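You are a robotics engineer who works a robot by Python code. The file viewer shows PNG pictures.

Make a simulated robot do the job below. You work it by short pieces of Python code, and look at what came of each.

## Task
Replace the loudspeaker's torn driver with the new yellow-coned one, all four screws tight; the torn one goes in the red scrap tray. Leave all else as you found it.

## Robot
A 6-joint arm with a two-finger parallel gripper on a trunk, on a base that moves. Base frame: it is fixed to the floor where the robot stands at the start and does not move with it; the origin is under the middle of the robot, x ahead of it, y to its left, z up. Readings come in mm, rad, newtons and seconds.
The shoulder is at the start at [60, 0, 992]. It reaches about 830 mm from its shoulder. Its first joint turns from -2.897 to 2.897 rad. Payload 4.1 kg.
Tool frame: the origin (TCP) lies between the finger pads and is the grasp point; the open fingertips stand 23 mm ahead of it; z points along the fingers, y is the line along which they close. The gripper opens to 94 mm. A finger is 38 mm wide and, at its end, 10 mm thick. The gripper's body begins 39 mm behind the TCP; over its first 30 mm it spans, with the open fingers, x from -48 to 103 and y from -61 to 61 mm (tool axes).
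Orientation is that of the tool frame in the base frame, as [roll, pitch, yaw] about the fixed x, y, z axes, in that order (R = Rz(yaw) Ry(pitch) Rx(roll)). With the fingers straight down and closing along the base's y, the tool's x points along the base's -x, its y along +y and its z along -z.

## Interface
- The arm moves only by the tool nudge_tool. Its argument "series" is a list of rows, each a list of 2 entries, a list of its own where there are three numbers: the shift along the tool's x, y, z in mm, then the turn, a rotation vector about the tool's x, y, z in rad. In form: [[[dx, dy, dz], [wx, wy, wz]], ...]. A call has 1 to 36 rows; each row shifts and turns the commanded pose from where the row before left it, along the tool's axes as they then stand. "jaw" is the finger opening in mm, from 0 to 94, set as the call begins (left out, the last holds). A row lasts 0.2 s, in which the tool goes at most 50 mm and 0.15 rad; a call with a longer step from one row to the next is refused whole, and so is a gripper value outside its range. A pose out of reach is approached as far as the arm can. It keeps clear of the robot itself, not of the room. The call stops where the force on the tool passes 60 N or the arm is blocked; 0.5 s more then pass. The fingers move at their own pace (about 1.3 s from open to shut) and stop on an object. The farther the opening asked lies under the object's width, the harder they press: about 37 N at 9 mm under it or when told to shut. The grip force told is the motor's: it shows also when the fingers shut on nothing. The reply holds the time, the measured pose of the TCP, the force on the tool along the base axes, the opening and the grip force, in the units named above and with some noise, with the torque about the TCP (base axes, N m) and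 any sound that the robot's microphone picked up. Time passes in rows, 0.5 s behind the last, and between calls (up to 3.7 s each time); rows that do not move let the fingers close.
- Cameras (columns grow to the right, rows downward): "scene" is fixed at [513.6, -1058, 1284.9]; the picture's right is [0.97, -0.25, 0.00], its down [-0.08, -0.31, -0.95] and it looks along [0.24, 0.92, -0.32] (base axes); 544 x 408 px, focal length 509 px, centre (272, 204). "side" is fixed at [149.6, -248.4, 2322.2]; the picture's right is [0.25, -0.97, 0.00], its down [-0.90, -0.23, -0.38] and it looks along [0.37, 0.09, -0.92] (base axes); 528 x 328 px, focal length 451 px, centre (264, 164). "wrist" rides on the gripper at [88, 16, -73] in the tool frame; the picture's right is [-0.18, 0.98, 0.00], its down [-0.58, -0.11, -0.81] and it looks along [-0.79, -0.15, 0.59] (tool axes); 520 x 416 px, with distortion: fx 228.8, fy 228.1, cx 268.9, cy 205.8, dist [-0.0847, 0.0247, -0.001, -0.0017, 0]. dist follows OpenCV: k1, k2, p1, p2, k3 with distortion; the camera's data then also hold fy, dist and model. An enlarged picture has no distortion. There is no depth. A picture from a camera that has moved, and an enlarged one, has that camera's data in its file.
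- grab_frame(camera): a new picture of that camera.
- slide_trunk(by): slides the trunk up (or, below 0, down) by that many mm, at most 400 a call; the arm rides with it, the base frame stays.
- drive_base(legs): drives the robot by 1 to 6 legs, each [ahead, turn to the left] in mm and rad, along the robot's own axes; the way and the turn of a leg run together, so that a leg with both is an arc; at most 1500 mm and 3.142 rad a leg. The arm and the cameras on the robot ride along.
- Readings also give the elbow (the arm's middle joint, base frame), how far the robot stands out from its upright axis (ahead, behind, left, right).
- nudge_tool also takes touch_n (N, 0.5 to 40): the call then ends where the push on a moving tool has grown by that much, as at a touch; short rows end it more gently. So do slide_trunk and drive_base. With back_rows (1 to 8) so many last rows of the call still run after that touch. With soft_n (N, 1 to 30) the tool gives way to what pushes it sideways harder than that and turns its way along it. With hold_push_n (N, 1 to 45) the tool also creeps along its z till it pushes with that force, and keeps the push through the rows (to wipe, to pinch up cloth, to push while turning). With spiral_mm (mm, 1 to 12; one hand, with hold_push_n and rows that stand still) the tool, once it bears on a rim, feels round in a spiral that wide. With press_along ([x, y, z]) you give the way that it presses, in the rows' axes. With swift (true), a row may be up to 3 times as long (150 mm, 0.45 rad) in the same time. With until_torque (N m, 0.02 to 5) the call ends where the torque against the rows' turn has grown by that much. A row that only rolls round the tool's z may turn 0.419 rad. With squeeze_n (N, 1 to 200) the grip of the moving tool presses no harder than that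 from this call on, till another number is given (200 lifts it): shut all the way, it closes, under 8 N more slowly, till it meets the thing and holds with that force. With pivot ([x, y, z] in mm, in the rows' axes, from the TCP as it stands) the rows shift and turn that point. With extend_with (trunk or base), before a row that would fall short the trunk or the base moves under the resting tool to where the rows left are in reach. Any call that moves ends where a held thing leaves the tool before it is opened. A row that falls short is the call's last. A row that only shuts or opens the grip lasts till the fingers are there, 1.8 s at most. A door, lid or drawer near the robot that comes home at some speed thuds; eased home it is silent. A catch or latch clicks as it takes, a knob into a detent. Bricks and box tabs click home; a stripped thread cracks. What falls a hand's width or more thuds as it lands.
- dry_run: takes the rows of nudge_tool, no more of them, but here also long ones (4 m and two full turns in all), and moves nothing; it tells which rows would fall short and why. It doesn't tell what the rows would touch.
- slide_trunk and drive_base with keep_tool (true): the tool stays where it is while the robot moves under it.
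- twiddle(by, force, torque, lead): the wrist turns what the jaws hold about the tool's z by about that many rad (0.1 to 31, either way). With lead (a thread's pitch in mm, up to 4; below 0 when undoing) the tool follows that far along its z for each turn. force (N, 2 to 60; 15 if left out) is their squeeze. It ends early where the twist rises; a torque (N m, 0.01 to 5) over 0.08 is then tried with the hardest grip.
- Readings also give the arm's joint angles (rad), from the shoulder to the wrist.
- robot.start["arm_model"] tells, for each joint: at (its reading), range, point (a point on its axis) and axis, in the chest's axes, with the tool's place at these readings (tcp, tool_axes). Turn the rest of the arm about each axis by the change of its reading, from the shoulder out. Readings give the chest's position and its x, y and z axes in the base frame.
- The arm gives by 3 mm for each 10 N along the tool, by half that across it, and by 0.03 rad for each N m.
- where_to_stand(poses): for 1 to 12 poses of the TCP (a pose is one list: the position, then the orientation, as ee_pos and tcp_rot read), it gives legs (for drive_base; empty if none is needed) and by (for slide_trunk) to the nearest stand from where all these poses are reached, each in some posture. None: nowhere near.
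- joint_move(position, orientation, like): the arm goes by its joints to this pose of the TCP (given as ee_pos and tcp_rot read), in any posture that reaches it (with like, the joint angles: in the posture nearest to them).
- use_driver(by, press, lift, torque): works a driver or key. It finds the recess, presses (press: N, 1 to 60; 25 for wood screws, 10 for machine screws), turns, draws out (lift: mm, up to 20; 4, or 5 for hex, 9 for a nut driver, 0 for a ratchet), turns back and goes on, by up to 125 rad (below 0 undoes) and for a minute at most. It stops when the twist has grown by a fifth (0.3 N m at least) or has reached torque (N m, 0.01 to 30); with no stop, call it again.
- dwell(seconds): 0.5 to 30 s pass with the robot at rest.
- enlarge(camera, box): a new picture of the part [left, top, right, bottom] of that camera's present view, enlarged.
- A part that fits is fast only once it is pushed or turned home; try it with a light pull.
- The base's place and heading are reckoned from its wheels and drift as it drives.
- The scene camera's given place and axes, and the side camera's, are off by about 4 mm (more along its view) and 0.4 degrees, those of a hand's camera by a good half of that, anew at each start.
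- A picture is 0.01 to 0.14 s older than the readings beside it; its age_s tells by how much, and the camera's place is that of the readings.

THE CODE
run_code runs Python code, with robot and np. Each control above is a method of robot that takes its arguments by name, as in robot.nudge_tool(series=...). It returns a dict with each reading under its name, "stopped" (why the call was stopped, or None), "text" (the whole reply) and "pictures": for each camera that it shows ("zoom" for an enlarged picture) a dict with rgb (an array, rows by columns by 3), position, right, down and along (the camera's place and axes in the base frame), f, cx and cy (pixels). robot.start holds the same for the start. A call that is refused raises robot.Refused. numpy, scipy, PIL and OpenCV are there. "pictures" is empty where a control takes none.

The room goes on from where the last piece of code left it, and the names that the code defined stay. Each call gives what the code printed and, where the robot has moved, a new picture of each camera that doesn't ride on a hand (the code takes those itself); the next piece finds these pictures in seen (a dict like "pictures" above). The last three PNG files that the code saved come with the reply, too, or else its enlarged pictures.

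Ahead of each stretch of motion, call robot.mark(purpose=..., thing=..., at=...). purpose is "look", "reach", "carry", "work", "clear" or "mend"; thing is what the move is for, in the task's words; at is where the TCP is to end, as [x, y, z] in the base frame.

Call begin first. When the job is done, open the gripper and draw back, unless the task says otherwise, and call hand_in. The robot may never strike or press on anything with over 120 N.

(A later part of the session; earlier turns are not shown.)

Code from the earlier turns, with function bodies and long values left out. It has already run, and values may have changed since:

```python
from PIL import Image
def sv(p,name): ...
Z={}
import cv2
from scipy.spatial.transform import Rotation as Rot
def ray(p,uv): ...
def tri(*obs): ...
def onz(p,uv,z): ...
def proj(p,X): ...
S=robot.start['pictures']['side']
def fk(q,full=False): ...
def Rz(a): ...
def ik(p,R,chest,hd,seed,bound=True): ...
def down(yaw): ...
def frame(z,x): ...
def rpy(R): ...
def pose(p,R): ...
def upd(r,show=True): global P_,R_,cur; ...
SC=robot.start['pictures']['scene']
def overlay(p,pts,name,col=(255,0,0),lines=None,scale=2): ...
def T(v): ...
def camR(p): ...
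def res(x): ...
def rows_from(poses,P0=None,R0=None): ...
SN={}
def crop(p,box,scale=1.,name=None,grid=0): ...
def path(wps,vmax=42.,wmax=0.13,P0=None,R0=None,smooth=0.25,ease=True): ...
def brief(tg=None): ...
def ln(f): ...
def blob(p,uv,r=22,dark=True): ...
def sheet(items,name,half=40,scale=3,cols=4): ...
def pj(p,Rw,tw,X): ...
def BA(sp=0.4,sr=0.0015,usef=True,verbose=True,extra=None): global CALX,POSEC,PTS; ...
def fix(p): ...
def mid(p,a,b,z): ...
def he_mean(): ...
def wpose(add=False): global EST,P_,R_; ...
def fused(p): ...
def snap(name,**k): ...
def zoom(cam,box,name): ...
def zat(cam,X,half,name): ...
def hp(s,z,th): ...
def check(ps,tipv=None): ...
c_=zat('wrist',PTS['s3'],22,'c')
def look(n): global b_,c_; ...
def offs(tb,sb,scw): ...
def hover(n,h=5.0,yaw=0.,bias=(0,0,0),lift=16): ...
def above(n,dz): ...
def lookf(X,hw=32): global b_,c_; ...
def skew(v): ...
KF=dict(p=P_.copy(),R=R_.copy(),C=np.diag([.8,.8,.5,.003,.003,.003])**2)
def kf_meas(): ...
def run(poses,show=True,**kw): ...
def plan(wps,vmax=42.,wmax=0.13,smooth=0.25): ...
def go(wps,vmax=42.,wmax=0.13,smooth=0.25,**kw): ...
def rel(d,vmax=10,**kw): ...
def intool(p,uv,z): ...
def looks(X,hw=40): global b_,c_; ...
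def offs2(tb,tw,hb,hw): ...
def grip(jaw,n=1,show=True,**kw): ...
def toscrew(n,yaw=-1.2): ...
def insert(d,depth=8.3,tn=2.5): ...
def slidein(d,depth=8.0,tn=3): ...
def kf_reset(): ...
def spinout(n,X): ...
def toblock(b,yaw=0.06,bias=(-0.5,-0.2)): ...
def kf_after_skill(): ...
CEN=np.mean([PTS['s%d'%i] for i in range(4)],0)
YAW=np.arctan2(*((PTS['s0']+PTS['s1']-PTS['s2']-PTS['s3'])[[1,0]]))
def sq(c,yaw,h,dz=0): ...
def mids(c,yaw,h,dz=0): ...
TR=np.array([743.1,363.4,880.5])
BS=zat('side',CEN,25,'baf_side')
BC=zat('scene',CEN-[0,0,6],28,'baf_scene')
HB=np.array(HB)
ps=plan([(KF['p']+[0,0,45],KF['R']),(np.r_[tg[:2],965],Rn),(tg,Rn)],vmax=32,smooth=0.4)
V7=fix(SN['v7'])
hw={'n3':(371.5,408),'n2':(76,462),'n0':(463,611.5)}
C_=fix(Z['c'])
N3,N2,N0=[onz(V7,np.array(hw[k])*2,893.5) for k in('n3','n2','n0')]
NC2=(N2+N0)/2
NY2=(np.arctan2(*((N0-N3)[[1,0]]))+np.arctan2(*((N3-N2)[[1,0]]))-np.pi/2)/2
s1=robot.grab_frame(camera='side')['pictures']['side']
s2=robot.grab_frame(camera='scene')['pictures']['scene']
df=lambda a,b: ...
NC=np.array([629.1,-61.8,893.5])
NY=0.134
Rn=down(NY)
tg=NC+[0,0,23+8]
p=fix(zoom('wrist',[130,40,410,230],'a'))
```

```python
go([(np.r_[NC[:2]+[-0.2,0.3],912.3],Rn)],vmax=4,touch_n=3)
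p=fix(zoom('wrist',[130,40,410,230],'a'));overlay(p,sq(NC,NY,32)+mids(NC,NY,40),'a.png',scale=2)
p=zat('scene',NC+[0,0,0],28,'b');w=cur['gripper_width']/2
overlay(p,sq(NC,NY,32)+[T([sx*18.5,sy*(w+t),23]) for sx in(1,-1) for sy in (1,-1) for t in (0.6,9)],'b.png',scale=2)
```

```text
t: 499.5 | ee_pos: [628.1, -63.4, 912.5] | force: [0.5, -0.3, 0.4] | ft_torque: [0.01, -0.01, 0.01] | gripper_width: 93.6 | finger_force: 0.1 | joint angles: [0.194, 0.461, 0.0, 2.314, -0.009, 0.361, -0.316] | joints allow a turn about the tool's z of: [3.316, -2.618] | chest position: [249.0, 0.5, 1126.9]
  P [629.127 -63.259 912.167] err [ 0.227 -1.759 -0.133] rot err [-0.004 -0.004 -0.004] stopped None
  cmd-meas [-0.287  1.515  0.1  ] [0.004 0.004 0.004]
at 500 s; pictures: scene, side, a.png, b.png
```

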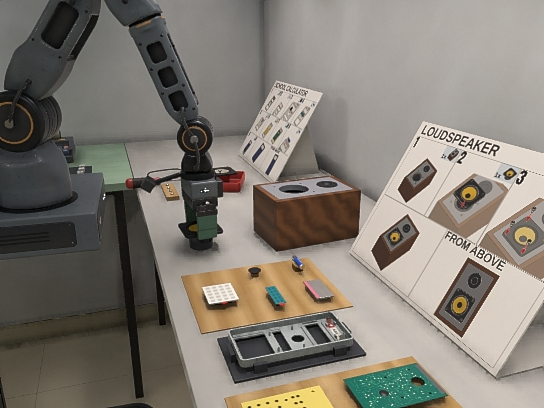

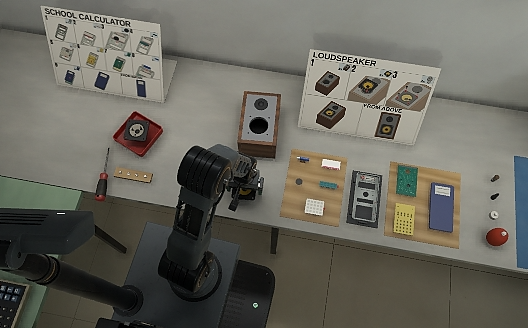

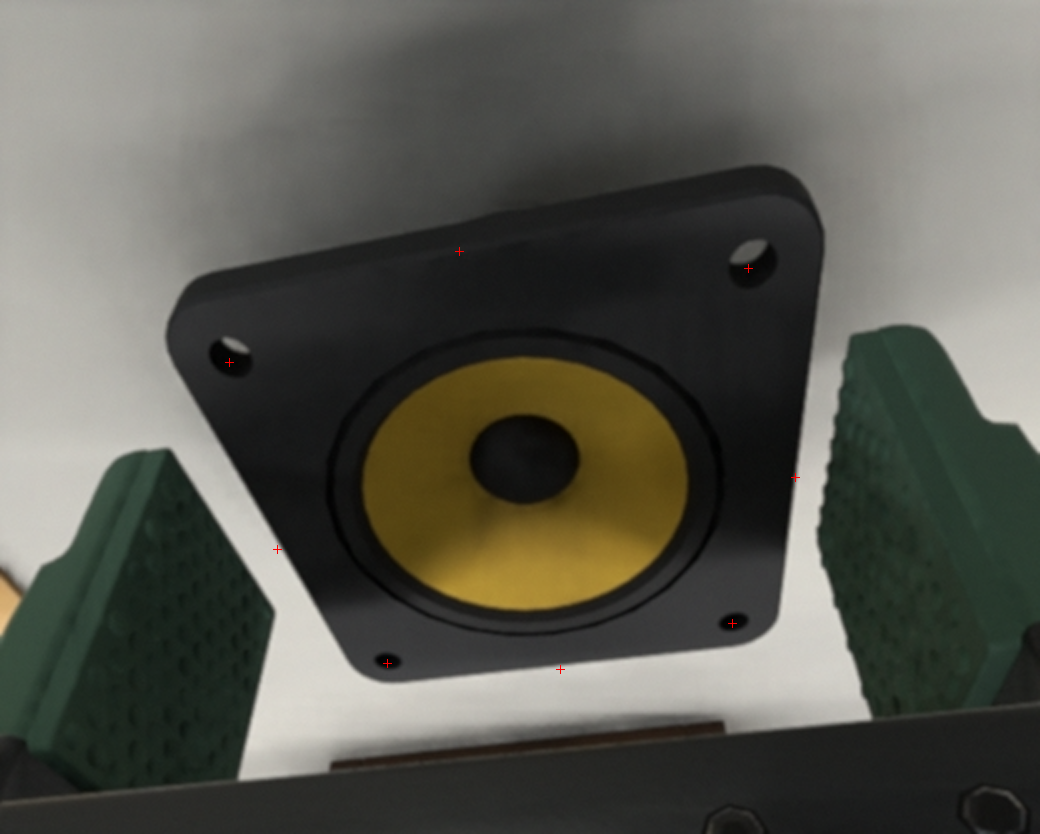

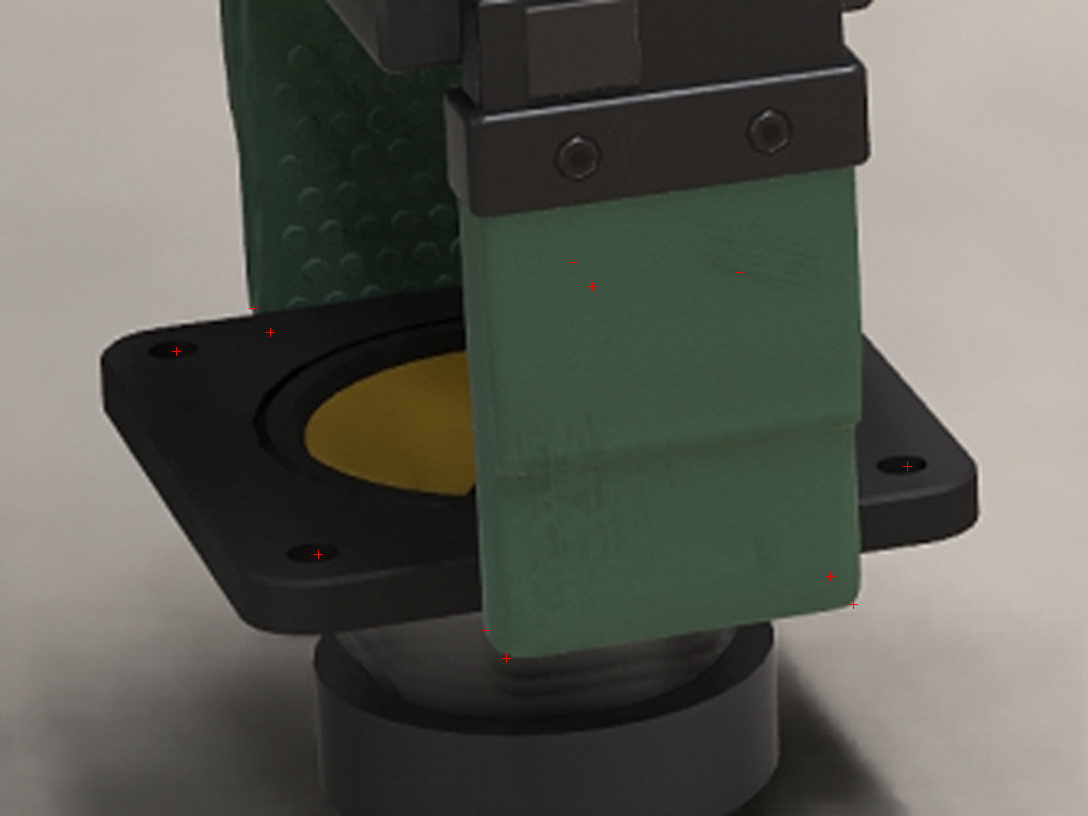

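```python
grip(0)
assert 78<cur['gripper_width']<81
CB=HB.mean(0);YB=np.arctan2(*((HB[0]+HB[1]-HB[2]-HB[3])[[1,0]]));print(CB,YB)
Ro=down(YB)
robot.mark(purpose='carry',thing='new driver',at=list(CB+[0,0,24.5]))
p,Rk=KF['p'],KF['R']
ps=[(p+[0,0,4],Rk)]+path([(np.r_[p[:2],1056],Rk),(np.r_[CB[:2],1056],Ro),(np.r_[CB[:2],1030],Ro)],26,0.1,p+[0,0,4],Rk,smooth=0.3)
print(np.array([q for q,_ in ps]).round(0).tolist())
run(ps)
snap('v8',box=(100,0,440,230));p=fix(crop(SN['v8'],[0,0,4000,2000],0.5,'a'));overlay(p,list(HB)+[T([sx*32,sy*32,18.6]) for sx in(1,-1) for sy in (1,-1)],'a.png',scale=1)
zat('scene',CEN+[0,0,25],40,'b');Image.open('a.png').save('a.png')
```

```text
t: 500.8 | ee_pos: [628.0, -63.3, 912.5] | force: [0.5, -0.6, -0.3] | mean force: [0.04, 0.14, 0.35] | ft_torque: [0.02, 0.04, 0.01] | gripper_width: 79.6 | finger_force: 37.0 | joint angles: [0.194, 0.461, 0.0, 2.314, -0.009, 0.361, -0.316] | joints allow a turn about the tool's z of: [3.316, -2.618] | chest position: [249.0, 0.5, 1126.9]
  P [629.058 -63.19  912.164]
[834.144 -59.064 959.532] 0.14726054022257581
[[629.0, -62.0, 916.0], [629.0, -62.0, 929.0], [629.0, -62.0, 953.0], [629.0, -62.0, 978.0], [631.0, -62.0, 1000.0], [638.0, -62.0, 1019.0], [648.0, -62.0, 1034.0], [661.0, -61.0, 1045.0], [679.0, -61.0, 1052.0], [700.0, -61.0, 1056.0], [724.0, -61.0, 1056.0], [749.0, -60.0, 1056.0], [774.0, -60.0, 1056.0], [798.0, -60.0, 1056.0], [823.0, -59.0, 1056.0], [834.0, -59.0, 1042.0], [834.0, -59.0, 1030.0]]
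t: 504.6 | ee_pos: [832.7, -59.5, 1030.4] | force: [0.0, 0.0, -3.4] | ft_torque: [-0.02, 0.02, 0.02] | gripper_width: 79.6 | finger_force: 36.5 | joint angles: [0.112, 0.663, 0.0, 1.45, -0.005, 1.028, -0.258] | joints allow a turn about the tool's z of: [3.142, -2.618] | chest position: [249.2, 0.5, 1126.9]
  P [ 833.328  -59.544 1030.966] err [-0.816 -0.48   0.966] rot err [-0.004  0.     0.001] stopped None
  cmd-meas [ 0.691  0.49  -0.625] [ 0.004 -0.001 -0.001]
at 505 s; pictures: scene, side, b.png, a.png
```

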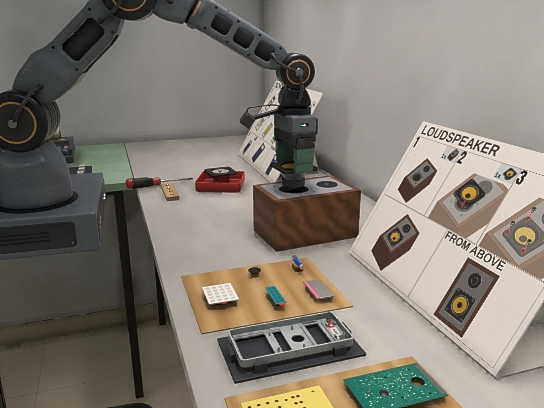

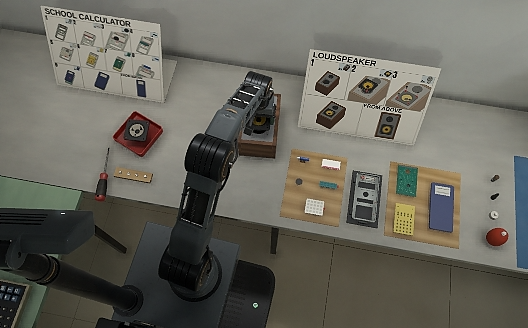

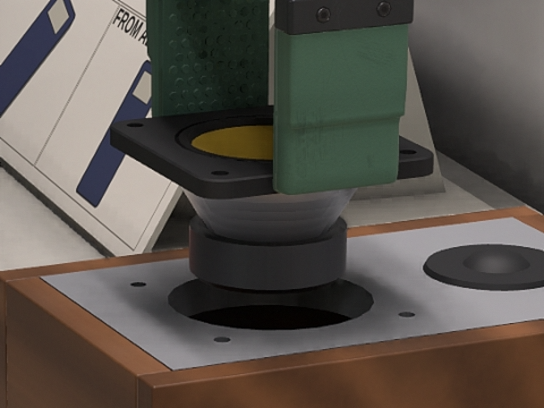

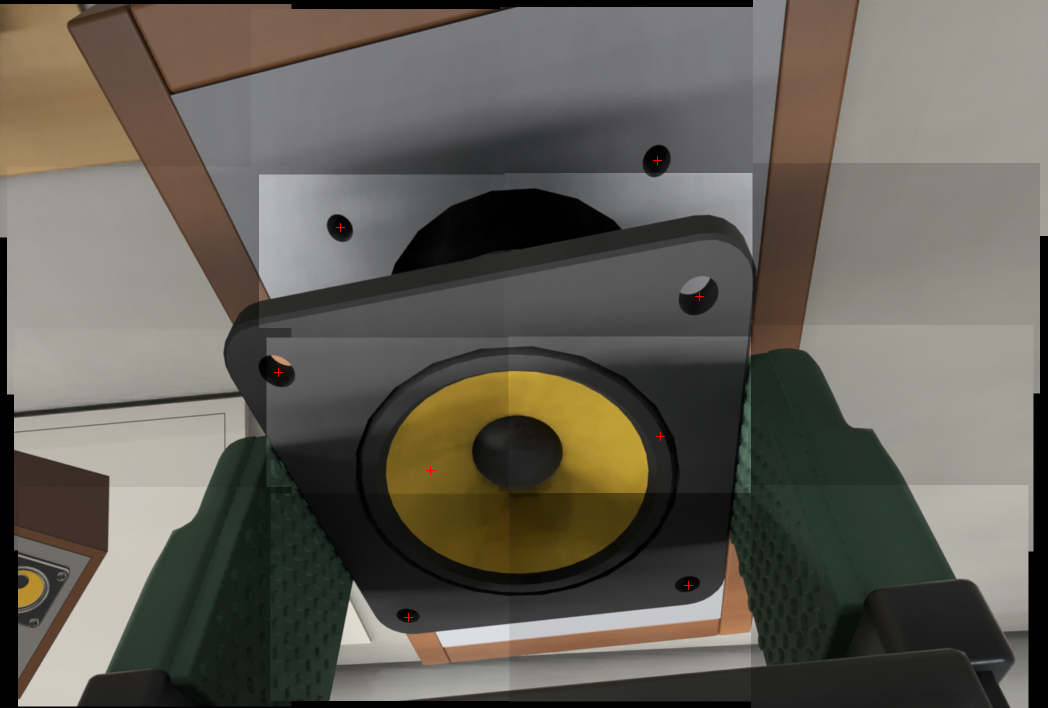

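```python
DRV=np.array([0.35,-0.15,18.6])
tg=np.r_[CB[:2],965.5+2.0]-Ro@DRV
go([(tg,Ro)],vmax=6,touch_n=3)
b_=zat('scene',CEN,28,'b');s_=zat('side',CEN,25,'c')
overlay(b_,sq(np.r_[CB[:2],P_[2]-18.6],YB,32),'b.png');overlay(s_,sq(np.r_[CB[:2],P_[2]-18.6],YB,32),'c.png')
print(T(DRV),T(DRV)-CB)
```

```text
t: 506.9 | ee_pos: [834.2, -59.1, 986.8] | force: [0.0, 0.6, -3.6] | ft_torque: [-0.05, 0.02, -0.01] | gripper_width: 79.6 | finger_force: 37.0 | joint angles: [0.112, 0.737, 0.0, 1.468, -0.005, 0.937, -0.257] | joints allow a turn about the tool's z of: [3.142, -2.618] | chest position: [249.4, 0.6, 1126.9]
  P [834.798 -59.48  986.561] err [ 0.329 -0.616  0.461] rot err [-0.003  0.     0.001] stopped None
  cmd-meas [-0.243  0.577 -0.323] [ 0.003 -0.    -0.   ]
[834.467 -59.741 967.962] [ 0.323 -0.677  8.43 ]
at 507 s; pictures: scene, side, b.png, c.png
```

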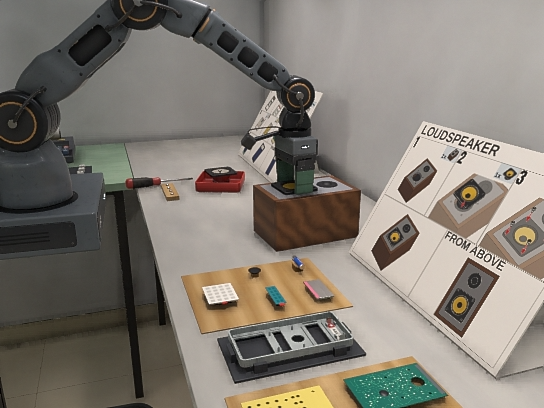

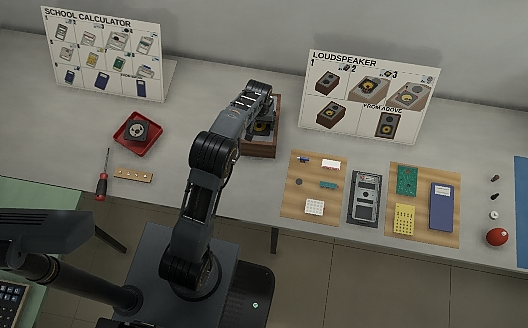

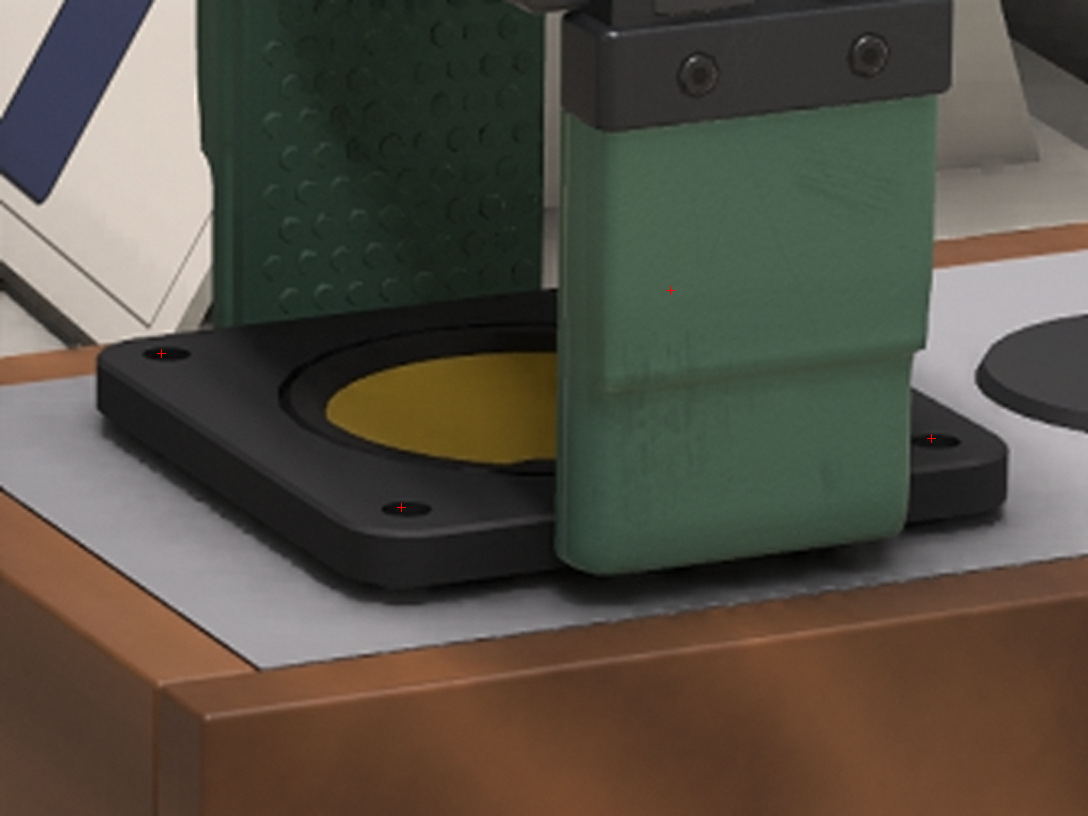

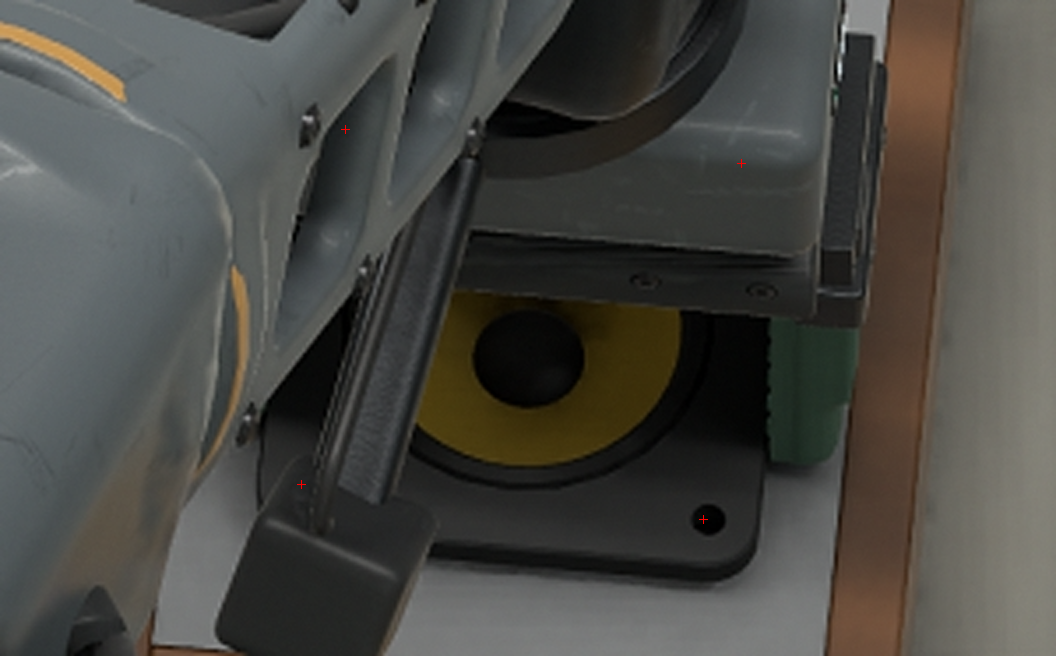

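```python
def drvcheck():
    global b_,s_
    b_=zat('scene',CEN,28,'b');s_=zat('side',CEN,25,'c')
    H=sq(np.r_[CB[:2],P_[2]-18.6],YB,32)
    a,_=blob(s_,proj(s_,H[2]),14);b,_=blob(b_,proj(b_,H[2]),16);h,e=tri((s_,a),(b_,b));print('hole2',h,h-H[2],e)
    b3,_=blob(b_,proj(b_,H[3]),16);print('hole3 pix off',b3-proj(b_,H[3]+(h-H[2])))
    overlay(b_,H,'b.png');overlay(s_,H,'c.png');return h-H[2],h
d,h=drvcheck()
rel([-d[0],-d[1],-1.2],vmax=0.8)
d,h=drvcheck()
```

```text
hole2 [807.429 -96.289 967.958] [ 0.243 -0.876 -0.004] [0.123 0.123]
hole3 pix off [ 0.837 -0.378]
t: 507.9 | ee_pos: [833.6, -57.9, 986.1] | force: [-0.6, -0.4, -2.4] | ft_torque: [0.05, -0.03, -0.01] | gripper_width: 79.6 | finger_force: 37.0 | joint angles: [0.108, 0.738, 0.0, 1.471, -0.005, 0.934, -0.255] | joints allow a turn about the tool's z of: [3.142, -2.618] | chest position: [249.2, 0.6, 1126.9]
  P [834.327 -58.07  985.205] err [ 0.014 -0.043  0.167] rot err [-0.003  0.001  0.001] stopped None
  cmd-meas [ 0.011  0.119 -0.118] [ 0.003 -0.001 -0.001]
hole2 [807.138 -95.034 966.689] [-0.048  0.378  0.083] [0.054 0.054]
hole3 pix off [ 0.226 -0.46 ]
at 508 s; pictures: scene, side, b.png, c.png
```

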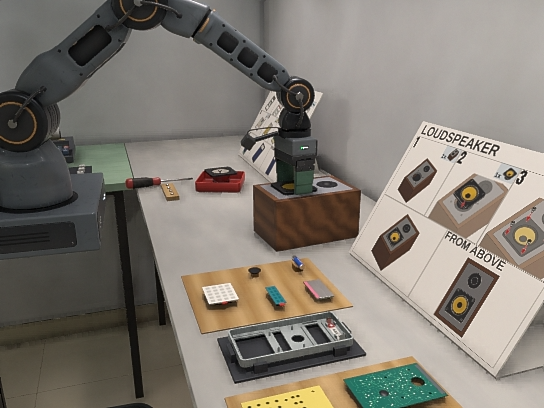

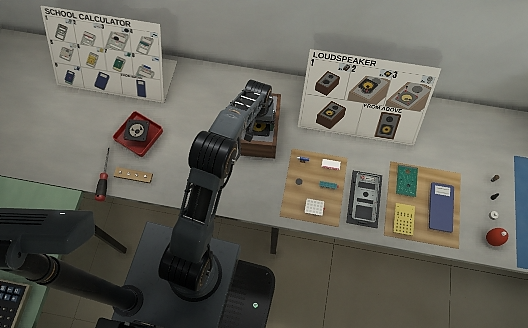

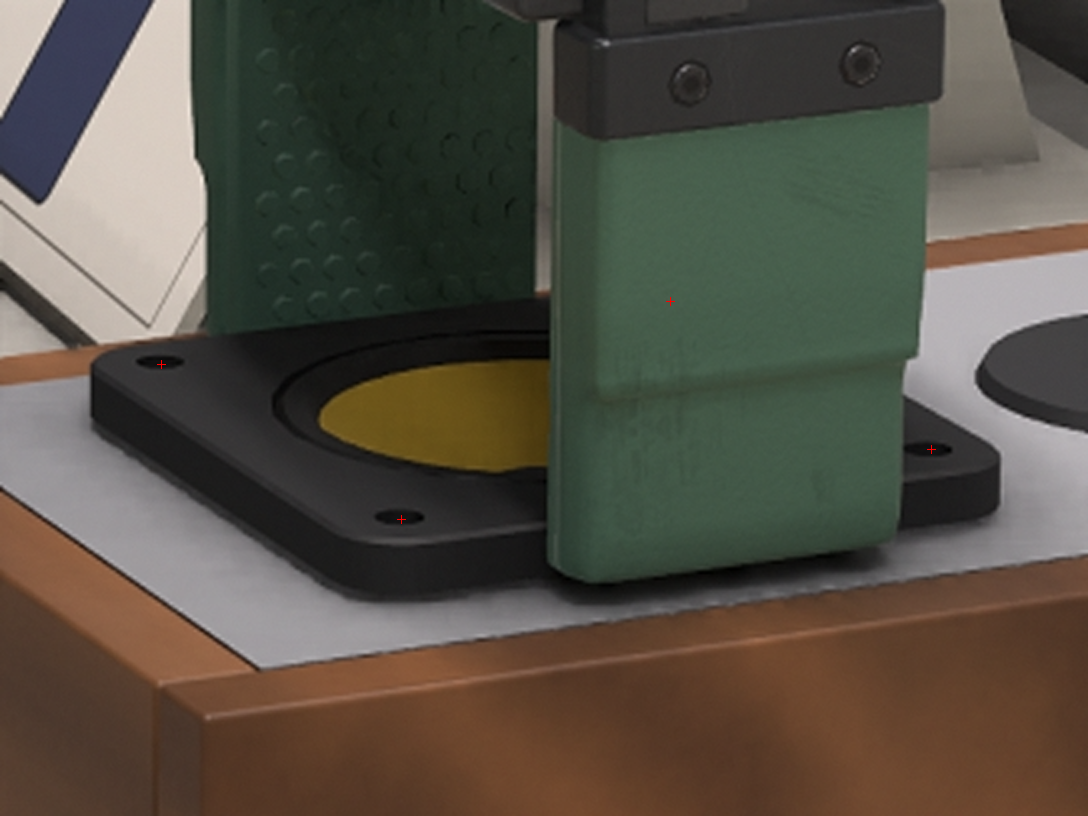

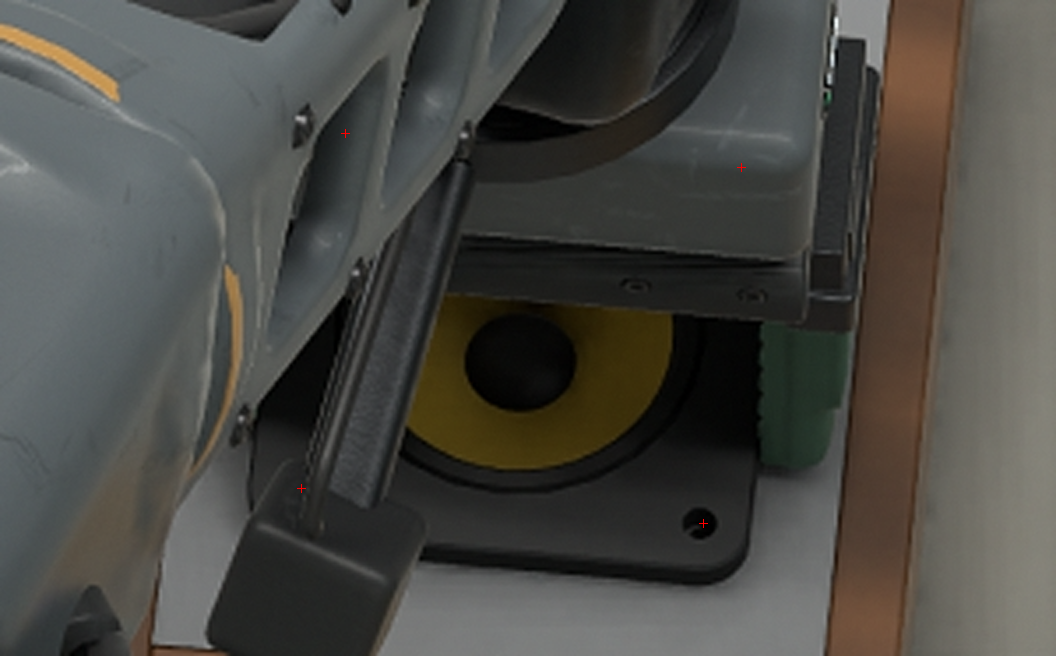

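```python
p,Rk=KF['p'],KF['R']
run([(p+[0,-0.3,-0.2],Rk),(p+[0,-0.3,-0.8],Rk),(p+[0,-0.3,-1.5],Rk),(p+[0,-0.3,-2.3],Rk)],touch_n=4)
d,h=drvcheck()
```

```text
t: 509.1 | ee_pos: [834.2, -59.3, 984.0] | force: [-0.6, -0.6, 0.1] | ft_torque: [-0.01, -0.12, 0.0] | gripper_width: 79.6 | finger_force: 36.8 | joint angles: [0.11, 0.74, 0.0, 1.471, -0.005, 0.929, -0.257] | joints allow a turn about the tool's z of: [3.142, -2.618] | chest position: [249.0, 0.6, 1126.9]
  P [834.469 -59.018 983.748] err [ 0.131 -0.767  0.961] rot err [-0.003 -0.002  0.001] stopped None
  cmd-meas [-0.145  0.695 -0.678] [ 0.003  0.002 -0.001]
hole2 [807.332 -95.552 965.605] [ 0.146 -0.139  0.456] [0.132 0.132]
hole3 pix off [ 0.452 -0.444]
at 509 s; pictures: scene, side, b.png, c.png
```

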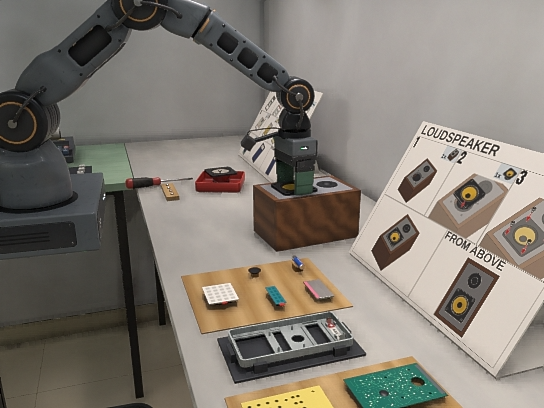

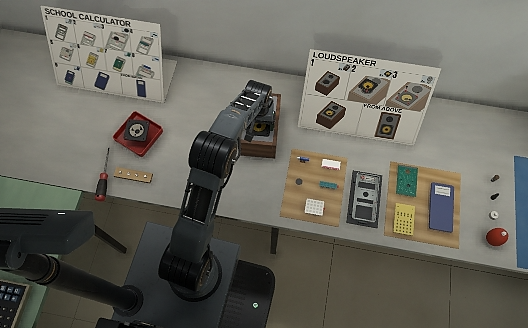

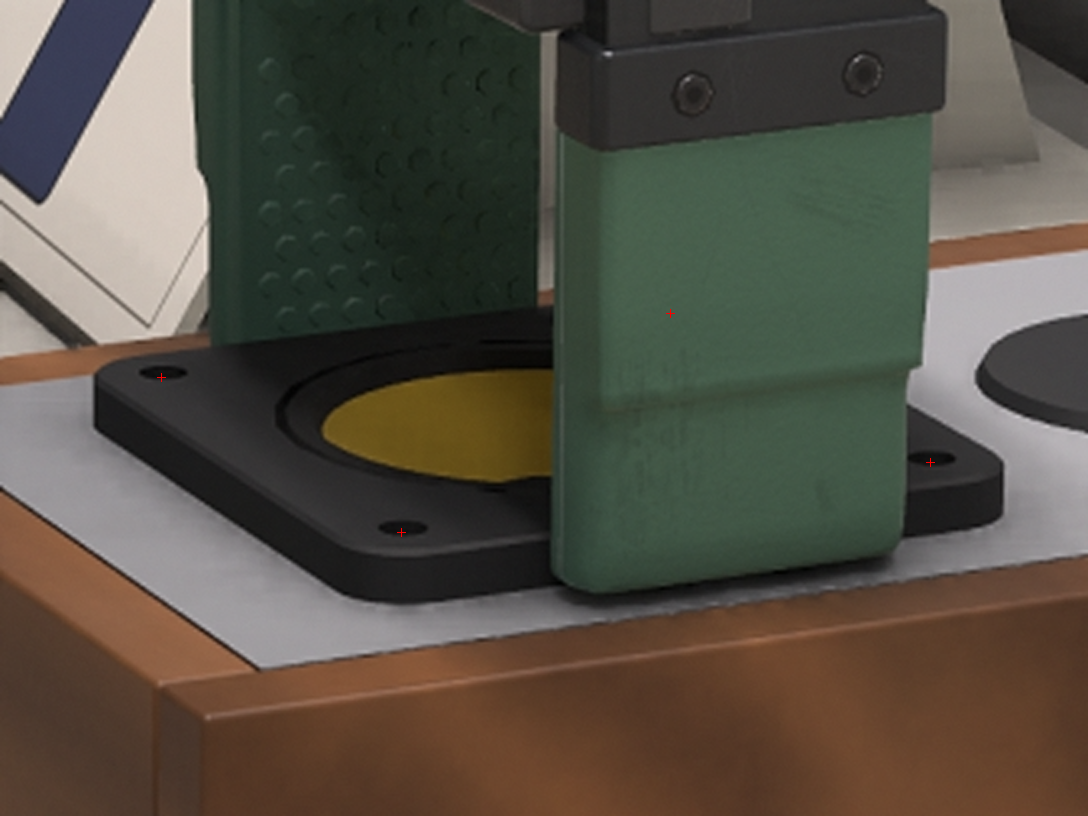

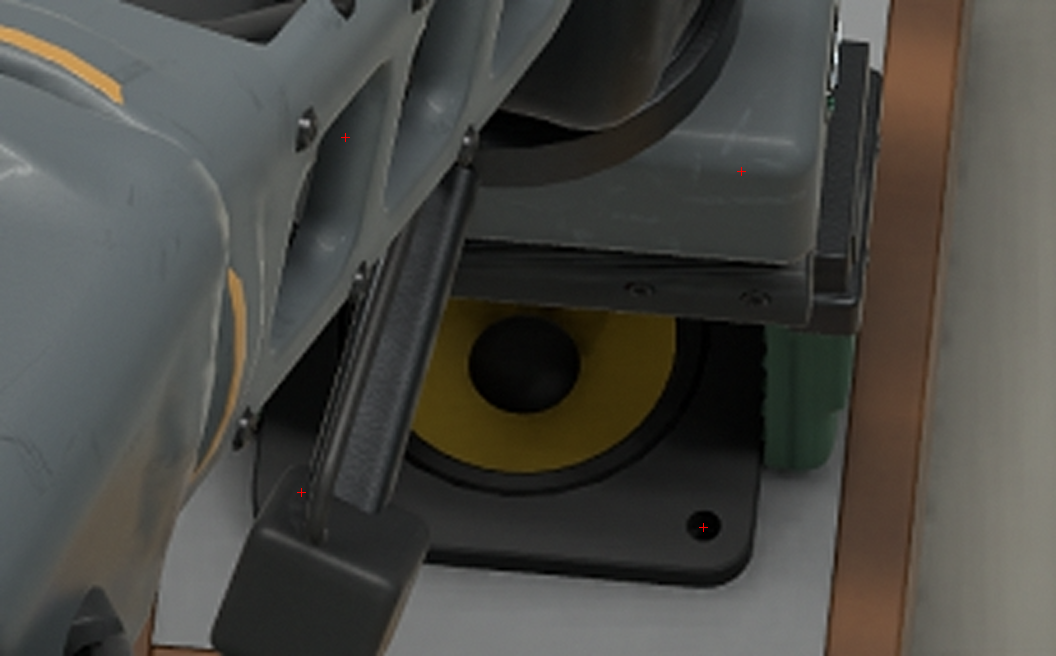

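```python
robot.mark(purpose='clear',thing='new driver',at=list(P_+[0,0,35]))
grip(94,show=False)
rel([0,0,30],vmax=20,show=False)
def topick(b,first=None,**kw):
    X=PTS[b]+[-0.2,0.2,4.0];R=down(0.06);tg=X+[0,0,23+6]
    robot.mark(purpose='reach',thing='screw',at=list(X+[0,0,19]))
    p,Rk=KF['p'],KF['R'];Rm=lambda u:Rk@Rot.from_rotvec(u*Rot.from_matrix(Rk.T@R).as_rotvec()).as_matrix()
    w=[(np.r_[p[:2],1028],Rk)] if p[2]<1005 else []
    ps=plan(w+[(np.r_[(p[:2]*0.6+tg[:2]*0.4),1020],Rm(0.4)),(tg+[0,0,40],R),(tg+[0,0,4],R)],32,0.145,0.4)+[(tg,R)]
    run(ps,**kw);lookf(X,45)
topick('b3',jaw=20)
def flangecheck():
    s_=zat('side',CEN,25,'a');bb=zat('scene',CEN,28,'d');out=[]
    for X in sq(np.r_[CB[:2],965.55],YB,32):
        a,_=blob(s_,proj(s_,X),14);b,_=blob(bb,proj(bb,X),16);h,e=tri((s_,a),(bb,b));out.append(h);print(h,h-X,e)
    return np.array(out)
HF=flangecheck()
for n in 'abc': Image.open(n+'.png').save(n+'.png')
```

```text
t: 514.7 | ee_pos: [594.0, 287.0, 894.1] | force: [-0.1, -0.3, 0.6] | ft_torque: [0.03, 0.0, 0.01] | gripper_width: 19.4 | finger_force: 0.0 | joint angles: [-0.785, 0.649, 0.0, 2.014, 0.002, 0.48, 0.719] | joints allow a turn about the tool's z of: [2.269, -3.665] | chest position: [249.1, 0.7, 1126.9]
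  P [594.714 286.856 893.88 ] err [ 0.168  1.354 -0.822] rot err [-0.001  0.001  0.002] stopped None
  cmd-meas [ 0.073 -1.064  0.451] [ 0.    -0.001 -0.003]
axis [594.683 286.833 865.702] pix [264.599 193.361] target pix [250.994 193.551] [270.491 234.717]
[861.253 -22.833 965.596] [ 0.15  -0.118  0.046] [0.008 0.008]
[870.641 -86.133 965.566] [ 0.147 -0.111  0.016] [0.026 0.026]
[807.338 -95.486 965.485] [ 0.152 -0.074 -0.065] [0.119 0.119]
[797.961 -32.262 965.508] [ 0.166 -0.157 -0.042] [0.088 0.088]
at 515 s; pictures: scene, side, a.png, b.png, c.png
```

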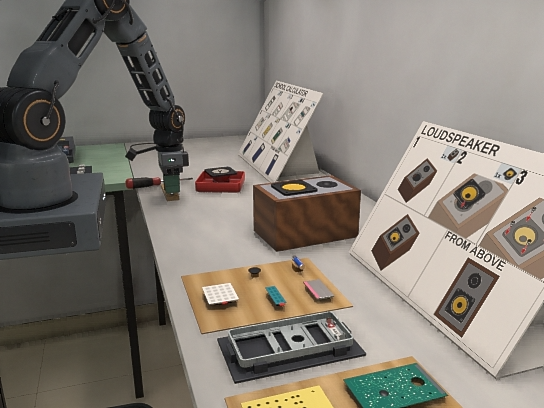

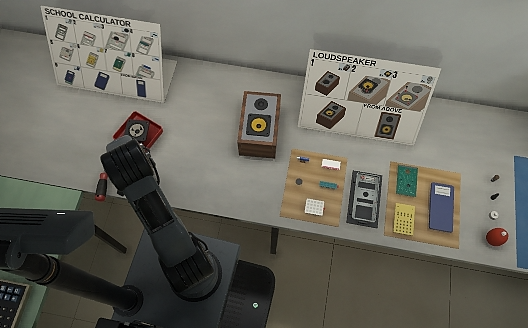

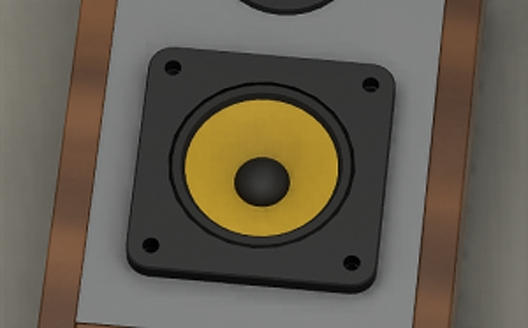

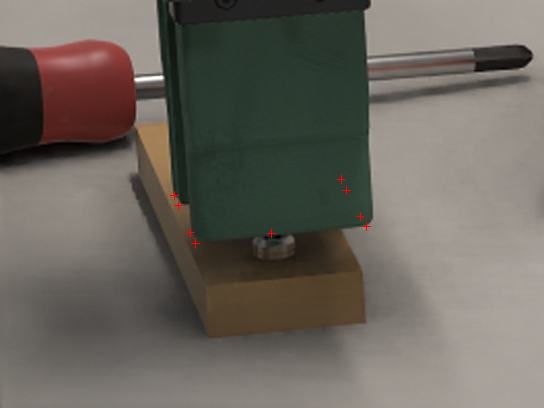

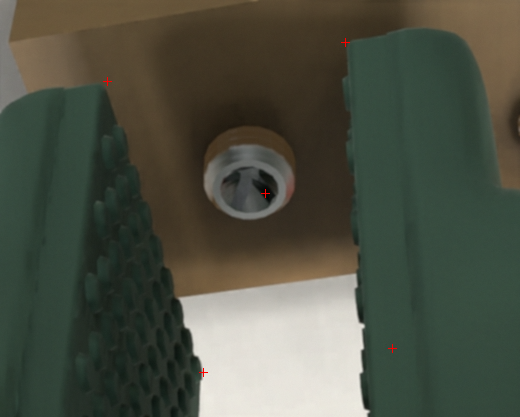

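```python
X,d=intool(c_,(249,190.5),865.7)
def downpick(d,z=885.0):
    p,Rk=KF['p'],KF['R'];dz=z-P_[2]
    run([(p+[d[0],d[1],dz*u],Rk) for u in (0.35,0.65,0.87,1)],touch_n=2.5);lookf(X,45)
downpick(d*0.8)
```

```text
seen [594.152 285.357 865.7  ] off axis (base) [-0.532 -1.476] tool [ 0.623 -1.44  28.182]
t: 515.7 | ee_pos: [594.6, 284.2, 886.4] | force: [0.7, 0.0, 0.4] | ft_torque: [0.02, 0.02, -0.01] | gripper_width: 19.4 | finger_force: 0.1 | joint angles: [-0.782, 0.667, 0.0, 2.018, 0.003, 0.459, 0.716] | joints allow a turn about the tool's z of: [2.269, -3.665] | chest position: [249.0, 0.7, 1126.9]
  P [594.444 284.203 886.538] err [ 0.083 -0.409  1.087] rot err [-0.     0.002  0.003] stopped None
  cmd-meas [-0.084  0.385 -0.69 ] [ 0.    -0.002 -0.003]
axis [594.409 284.189 865.7  ] pix [252.948 220.932] target pix [264.862 217.721] [268.733 235.056]
at 516 s; pictures: scene, side, c.png, b.png
```

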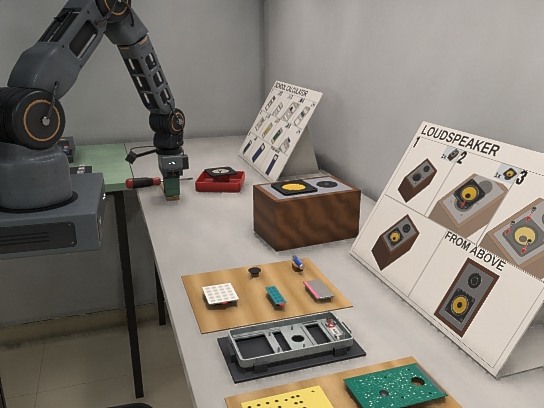

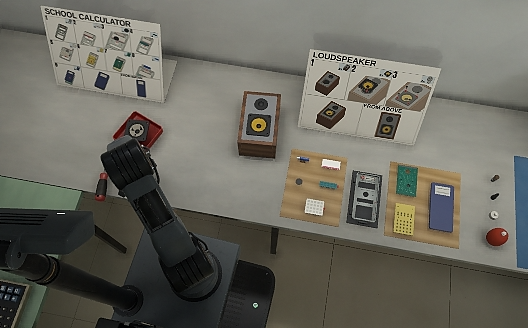

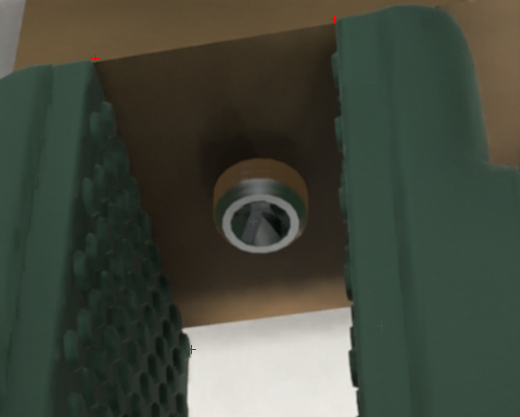

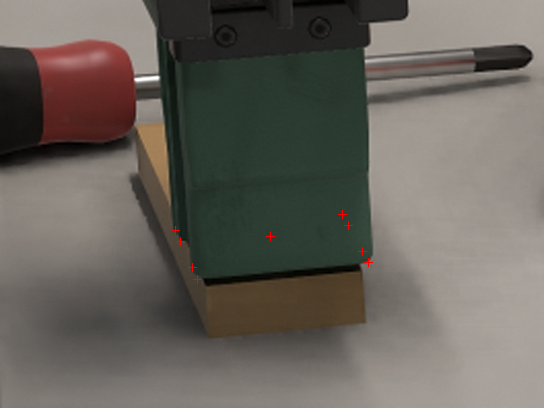

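```python
p,Rk=KF['p'],KF['R']
run([(p+[0,0.4,-0.9],Rk),(p+[0,0.4,-1.5],Rk)],touch_n=2.5)
grip(0,squeeze_n=25)
lookf(X,45);Image.open('c.png').save('a.png')
assert 7<cur['gripper_width']<9.5
def tohole(i,yaw=0.0,h=36.5):
    tg=HF[i]+[0,0,h];R=down(yaw)
    robot.mark(purpose='carry',thing='screw',at=list(HF[i]+[0,0,27]))
    p,Rk=KF['p'],KF['R'];Rm=lambda u:Rk@Rot.from_rotvec(u*Rot.from_matrix(Rk.T@R).as_rotvec()).as_matrix()
    ps=[(p+[0,0,z],Rk) for z in (3,8,15)]
    ps+=path([(p+[0,0,55],Rk),(np.r_[(p[:2]*0.4+tg[:2]*0.6),1030],Rm(0.6)),(np.r_[tg[:2],1040],R),(tg+[0,0,8],R)],32,0.145,ps[-1][0],Rk,smooth=0.4)+[(tg+[0,0,3],R),(tg,R)]
    run(ps);looks(HF[i])
tohole(3)
```

```text
t: 516.4 | ee_pos: [594.3, 284.5, 885.8] | force: [-0.4, -0.3, 0.7] | ft_torque: [0.02, -0.01, 0.02] | gripper_width: 19.4 | finger_force: 0.1 | joint angles: [-0.782, 0.672, 0.0, 2.016, 0.003, 0.456, 0.716] | joints allow a turn about the tool's z of: [2.269, -3.665] | chest position: [249.0, 0.6, 1126.9]
  P [594.551 284.427 884.78 ] err [ 0.19  -0.56   0.433] rot err [-0.     0.001  0.002] stopped None
  cmd-meas [-0.152  0.456 -0.295] [ 0.    -0.001 -0.002]
t: 517.3 | ee_pos: [594.2, 284.6, 885.9] | force: [1.1, 2.5, 0.5] | mean force: [0.22, 1.0, 0.1] | ft_torque: [0.06, -0.02, -0.02] | gripper_width: 7.9 | finger_force: 24.5 | joint angles: [-0.782, 0.67, 0.0, 2.019, 0.003, 0.45, 0.716] | joints allow a turn about the tool's z of: [2.269, -3.665] | chest position: [249.1, 0.8, 1126.9]
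  P [594.563 284.593 884.903]
axis [594.582 284.636 865.7  ] pix [258.512 226.99 ] target pix [265.588 222.808] [268.733 235.056]
t: 521.9 | ee_pos: [797.2, -34.4, 1001.3] | force: [-1.1, -0.3, 0.1] | ft_torque: [-0.03, -0.01, 0.03] | gripper_width: 7.8 | finger_force: 24.1 | joint angles: [0.07, 0.604, 0.0, 1.651, 0.0, 0.888, -0.075] | joints allow a turn about the tool's z of: [2.967, -2.793] | chest position: [249.1, 0.6, 1126.9]
  P [ 798.45   -34.286 1001.273] err [ 0.489 -2.023 -0.736] rot err [-0.     0.001  0.002] stopped None
  cmd-meas [-0.386  1.656  0.403] [ 0.001 -0.001 -0.002]
axis [798.397 -34.298 965.508] pix [245.876 169.018] target pix [267.174 161.711] [278.304 239.968] head pix [245.497 295.593] tip pix [245.817 188.571] [285.315 224.401]
at 522 s; pictures: scene, side, a.png, b.png, c.png
```

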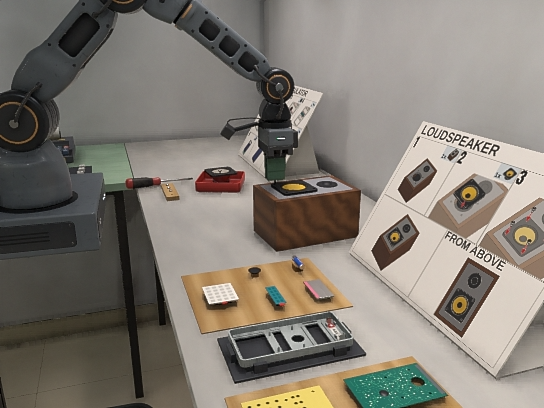

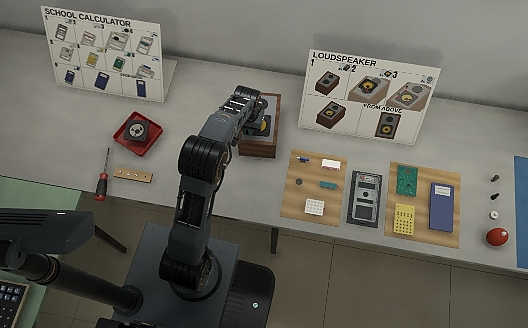

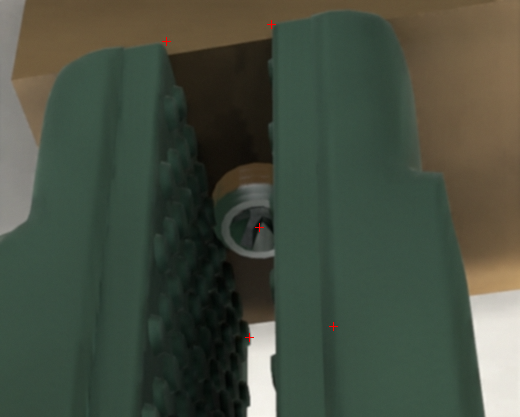

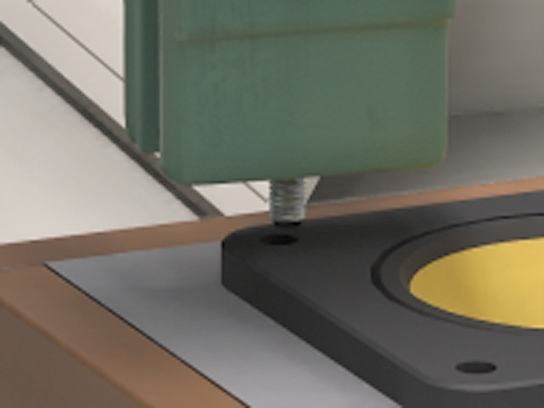

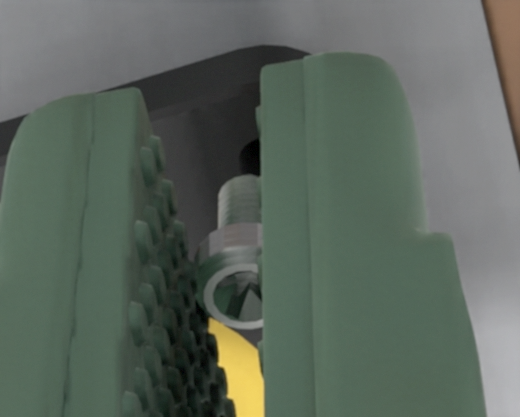

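```python
d=offs2((288,222),(244.5,195),(279,239.5),(267.5,160))
TW=np.array([(244.5-c_['cx'])/c_['f'],(195-c_['cy'])/c_['f']])
rel([d[0]*0.85,d[1]*0.75,d[2]+1.2],vmax=1.2);looks(HF[3]);print(TW*c_['f']+[c_['cx'],c_['cy']])
```

```text
tip [798.748 -34.484 968.656] [-0.347 -0.187 32.617] hole [797.967 -32.219 965.478] [0.023 0.023] [0.129 0.129] d [-0.781  2.264 -3.177]
t: 522.7 | ee_pos: [797.2, -32.4, 1001.0] | force: [-0.1, 0.5, 1.1] | ft_torque: [0.0, 0.01, 0.0] | gripper_width: 7.8 | finger_force: 24.7 | joint angles: [0.065, 0.606, 0.0, 1.655, 0.0, 0.883, -0.07] | joints allow a turn about the tool's z of: [2.967, -2.967] | chest position: [249.0, 0.6, 1126.9]
  P [798.262 -31.924 999.969] err [ 0.861 -0.994  0.271] rot err [-0.001  0.001  0.004] stopped None
  cmd-meas [-0.648  0.844 -0.2  ] [ 0.001 -0.    -0.004]
axis [798.229 -31.938 965.508] pix [259.048 171.281] target pix [254.973 169.398] [278.304 239.968] head pix [258.697 288.693] tip pix [259.017 181.671] [279.578 228.938]
[257.7 188.1]
at 523 s; pictures: scene, side, b.png, c.png
```

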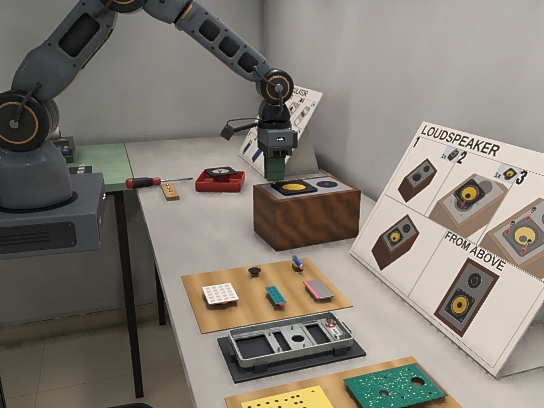

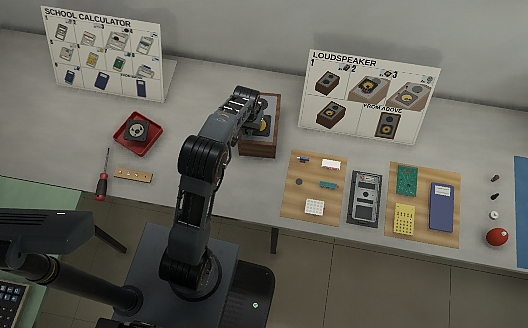

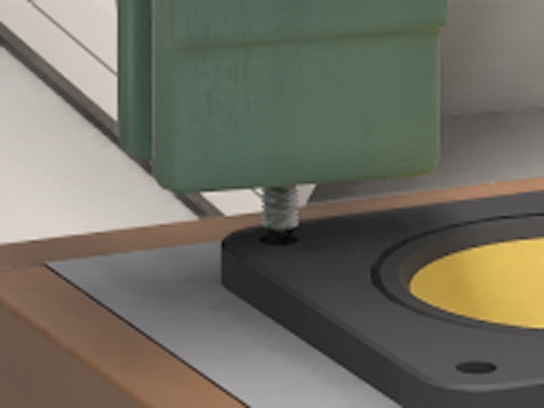

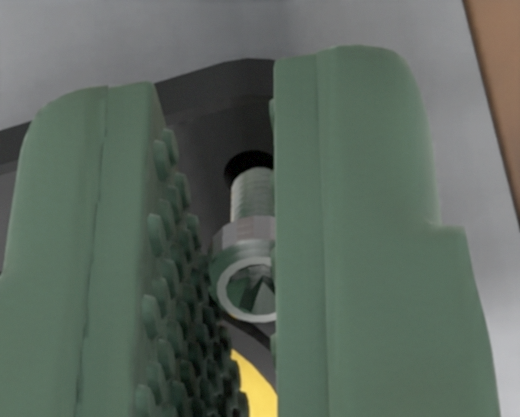

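```python
d=offs2((281.5,229),(257.7,188.1),(279,239.5),(252.5,174))
insert(d*[0.8,0.45,1],8.0,tn=2.5);looks(HF[3]);print('end z',P_[2]-32.6)
```

```text
tip [798.583 -32.142 967.105] [-0.352 -0.206 32.864] hole [798.091 -32.527 965.725] [0.171 0.171] [0.128 0.128] d [-0.493 -0.385 -1.379]
t: 524.9 | ee_pos: [797.3, -31.9, 992.0] | force: [-0.5, -0.9, 0.9] | ft_torque: [-0.03, -0.02, 0.04] | gripper_width: 8.0 | finger_force: 25.0 | joint angles: [0.065, 0.618, 0.0, 1.66, 0.0, 0.866, -0.068] | joints allow a turn about the tool's z of: [2.967, -2.967] | chest position: [249.0, 0.5, 1126.9] | stopped in row 8: the force on the tool changed by as much as was asked; the commanded pose now lies on the row's line, as far along as the tool got
  P [797.618 -31.631 992.354] err [ 0.398 -0.378  1.964] rot err [-0.     0.001  0.004] stopped stopped in row 8: the force on the tool changed by as much as was asked; the commanded pose now lies on the row's line, as far along as the tool got
  cmd-meas [-0.212  0.356  0.004] [ 0.    -0.001 -0.004]
axis [797.579 -31.63  965.508] pix [265.082 194.396] target pix [258.731 198.847] [278.304 239.968] head pix [264.896 256.253] tip pix [265.218 148.936] [274.348 281.938]
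end z 959.7537653100724
at 525 s; pictures: scene, side, b.png, c.png
```

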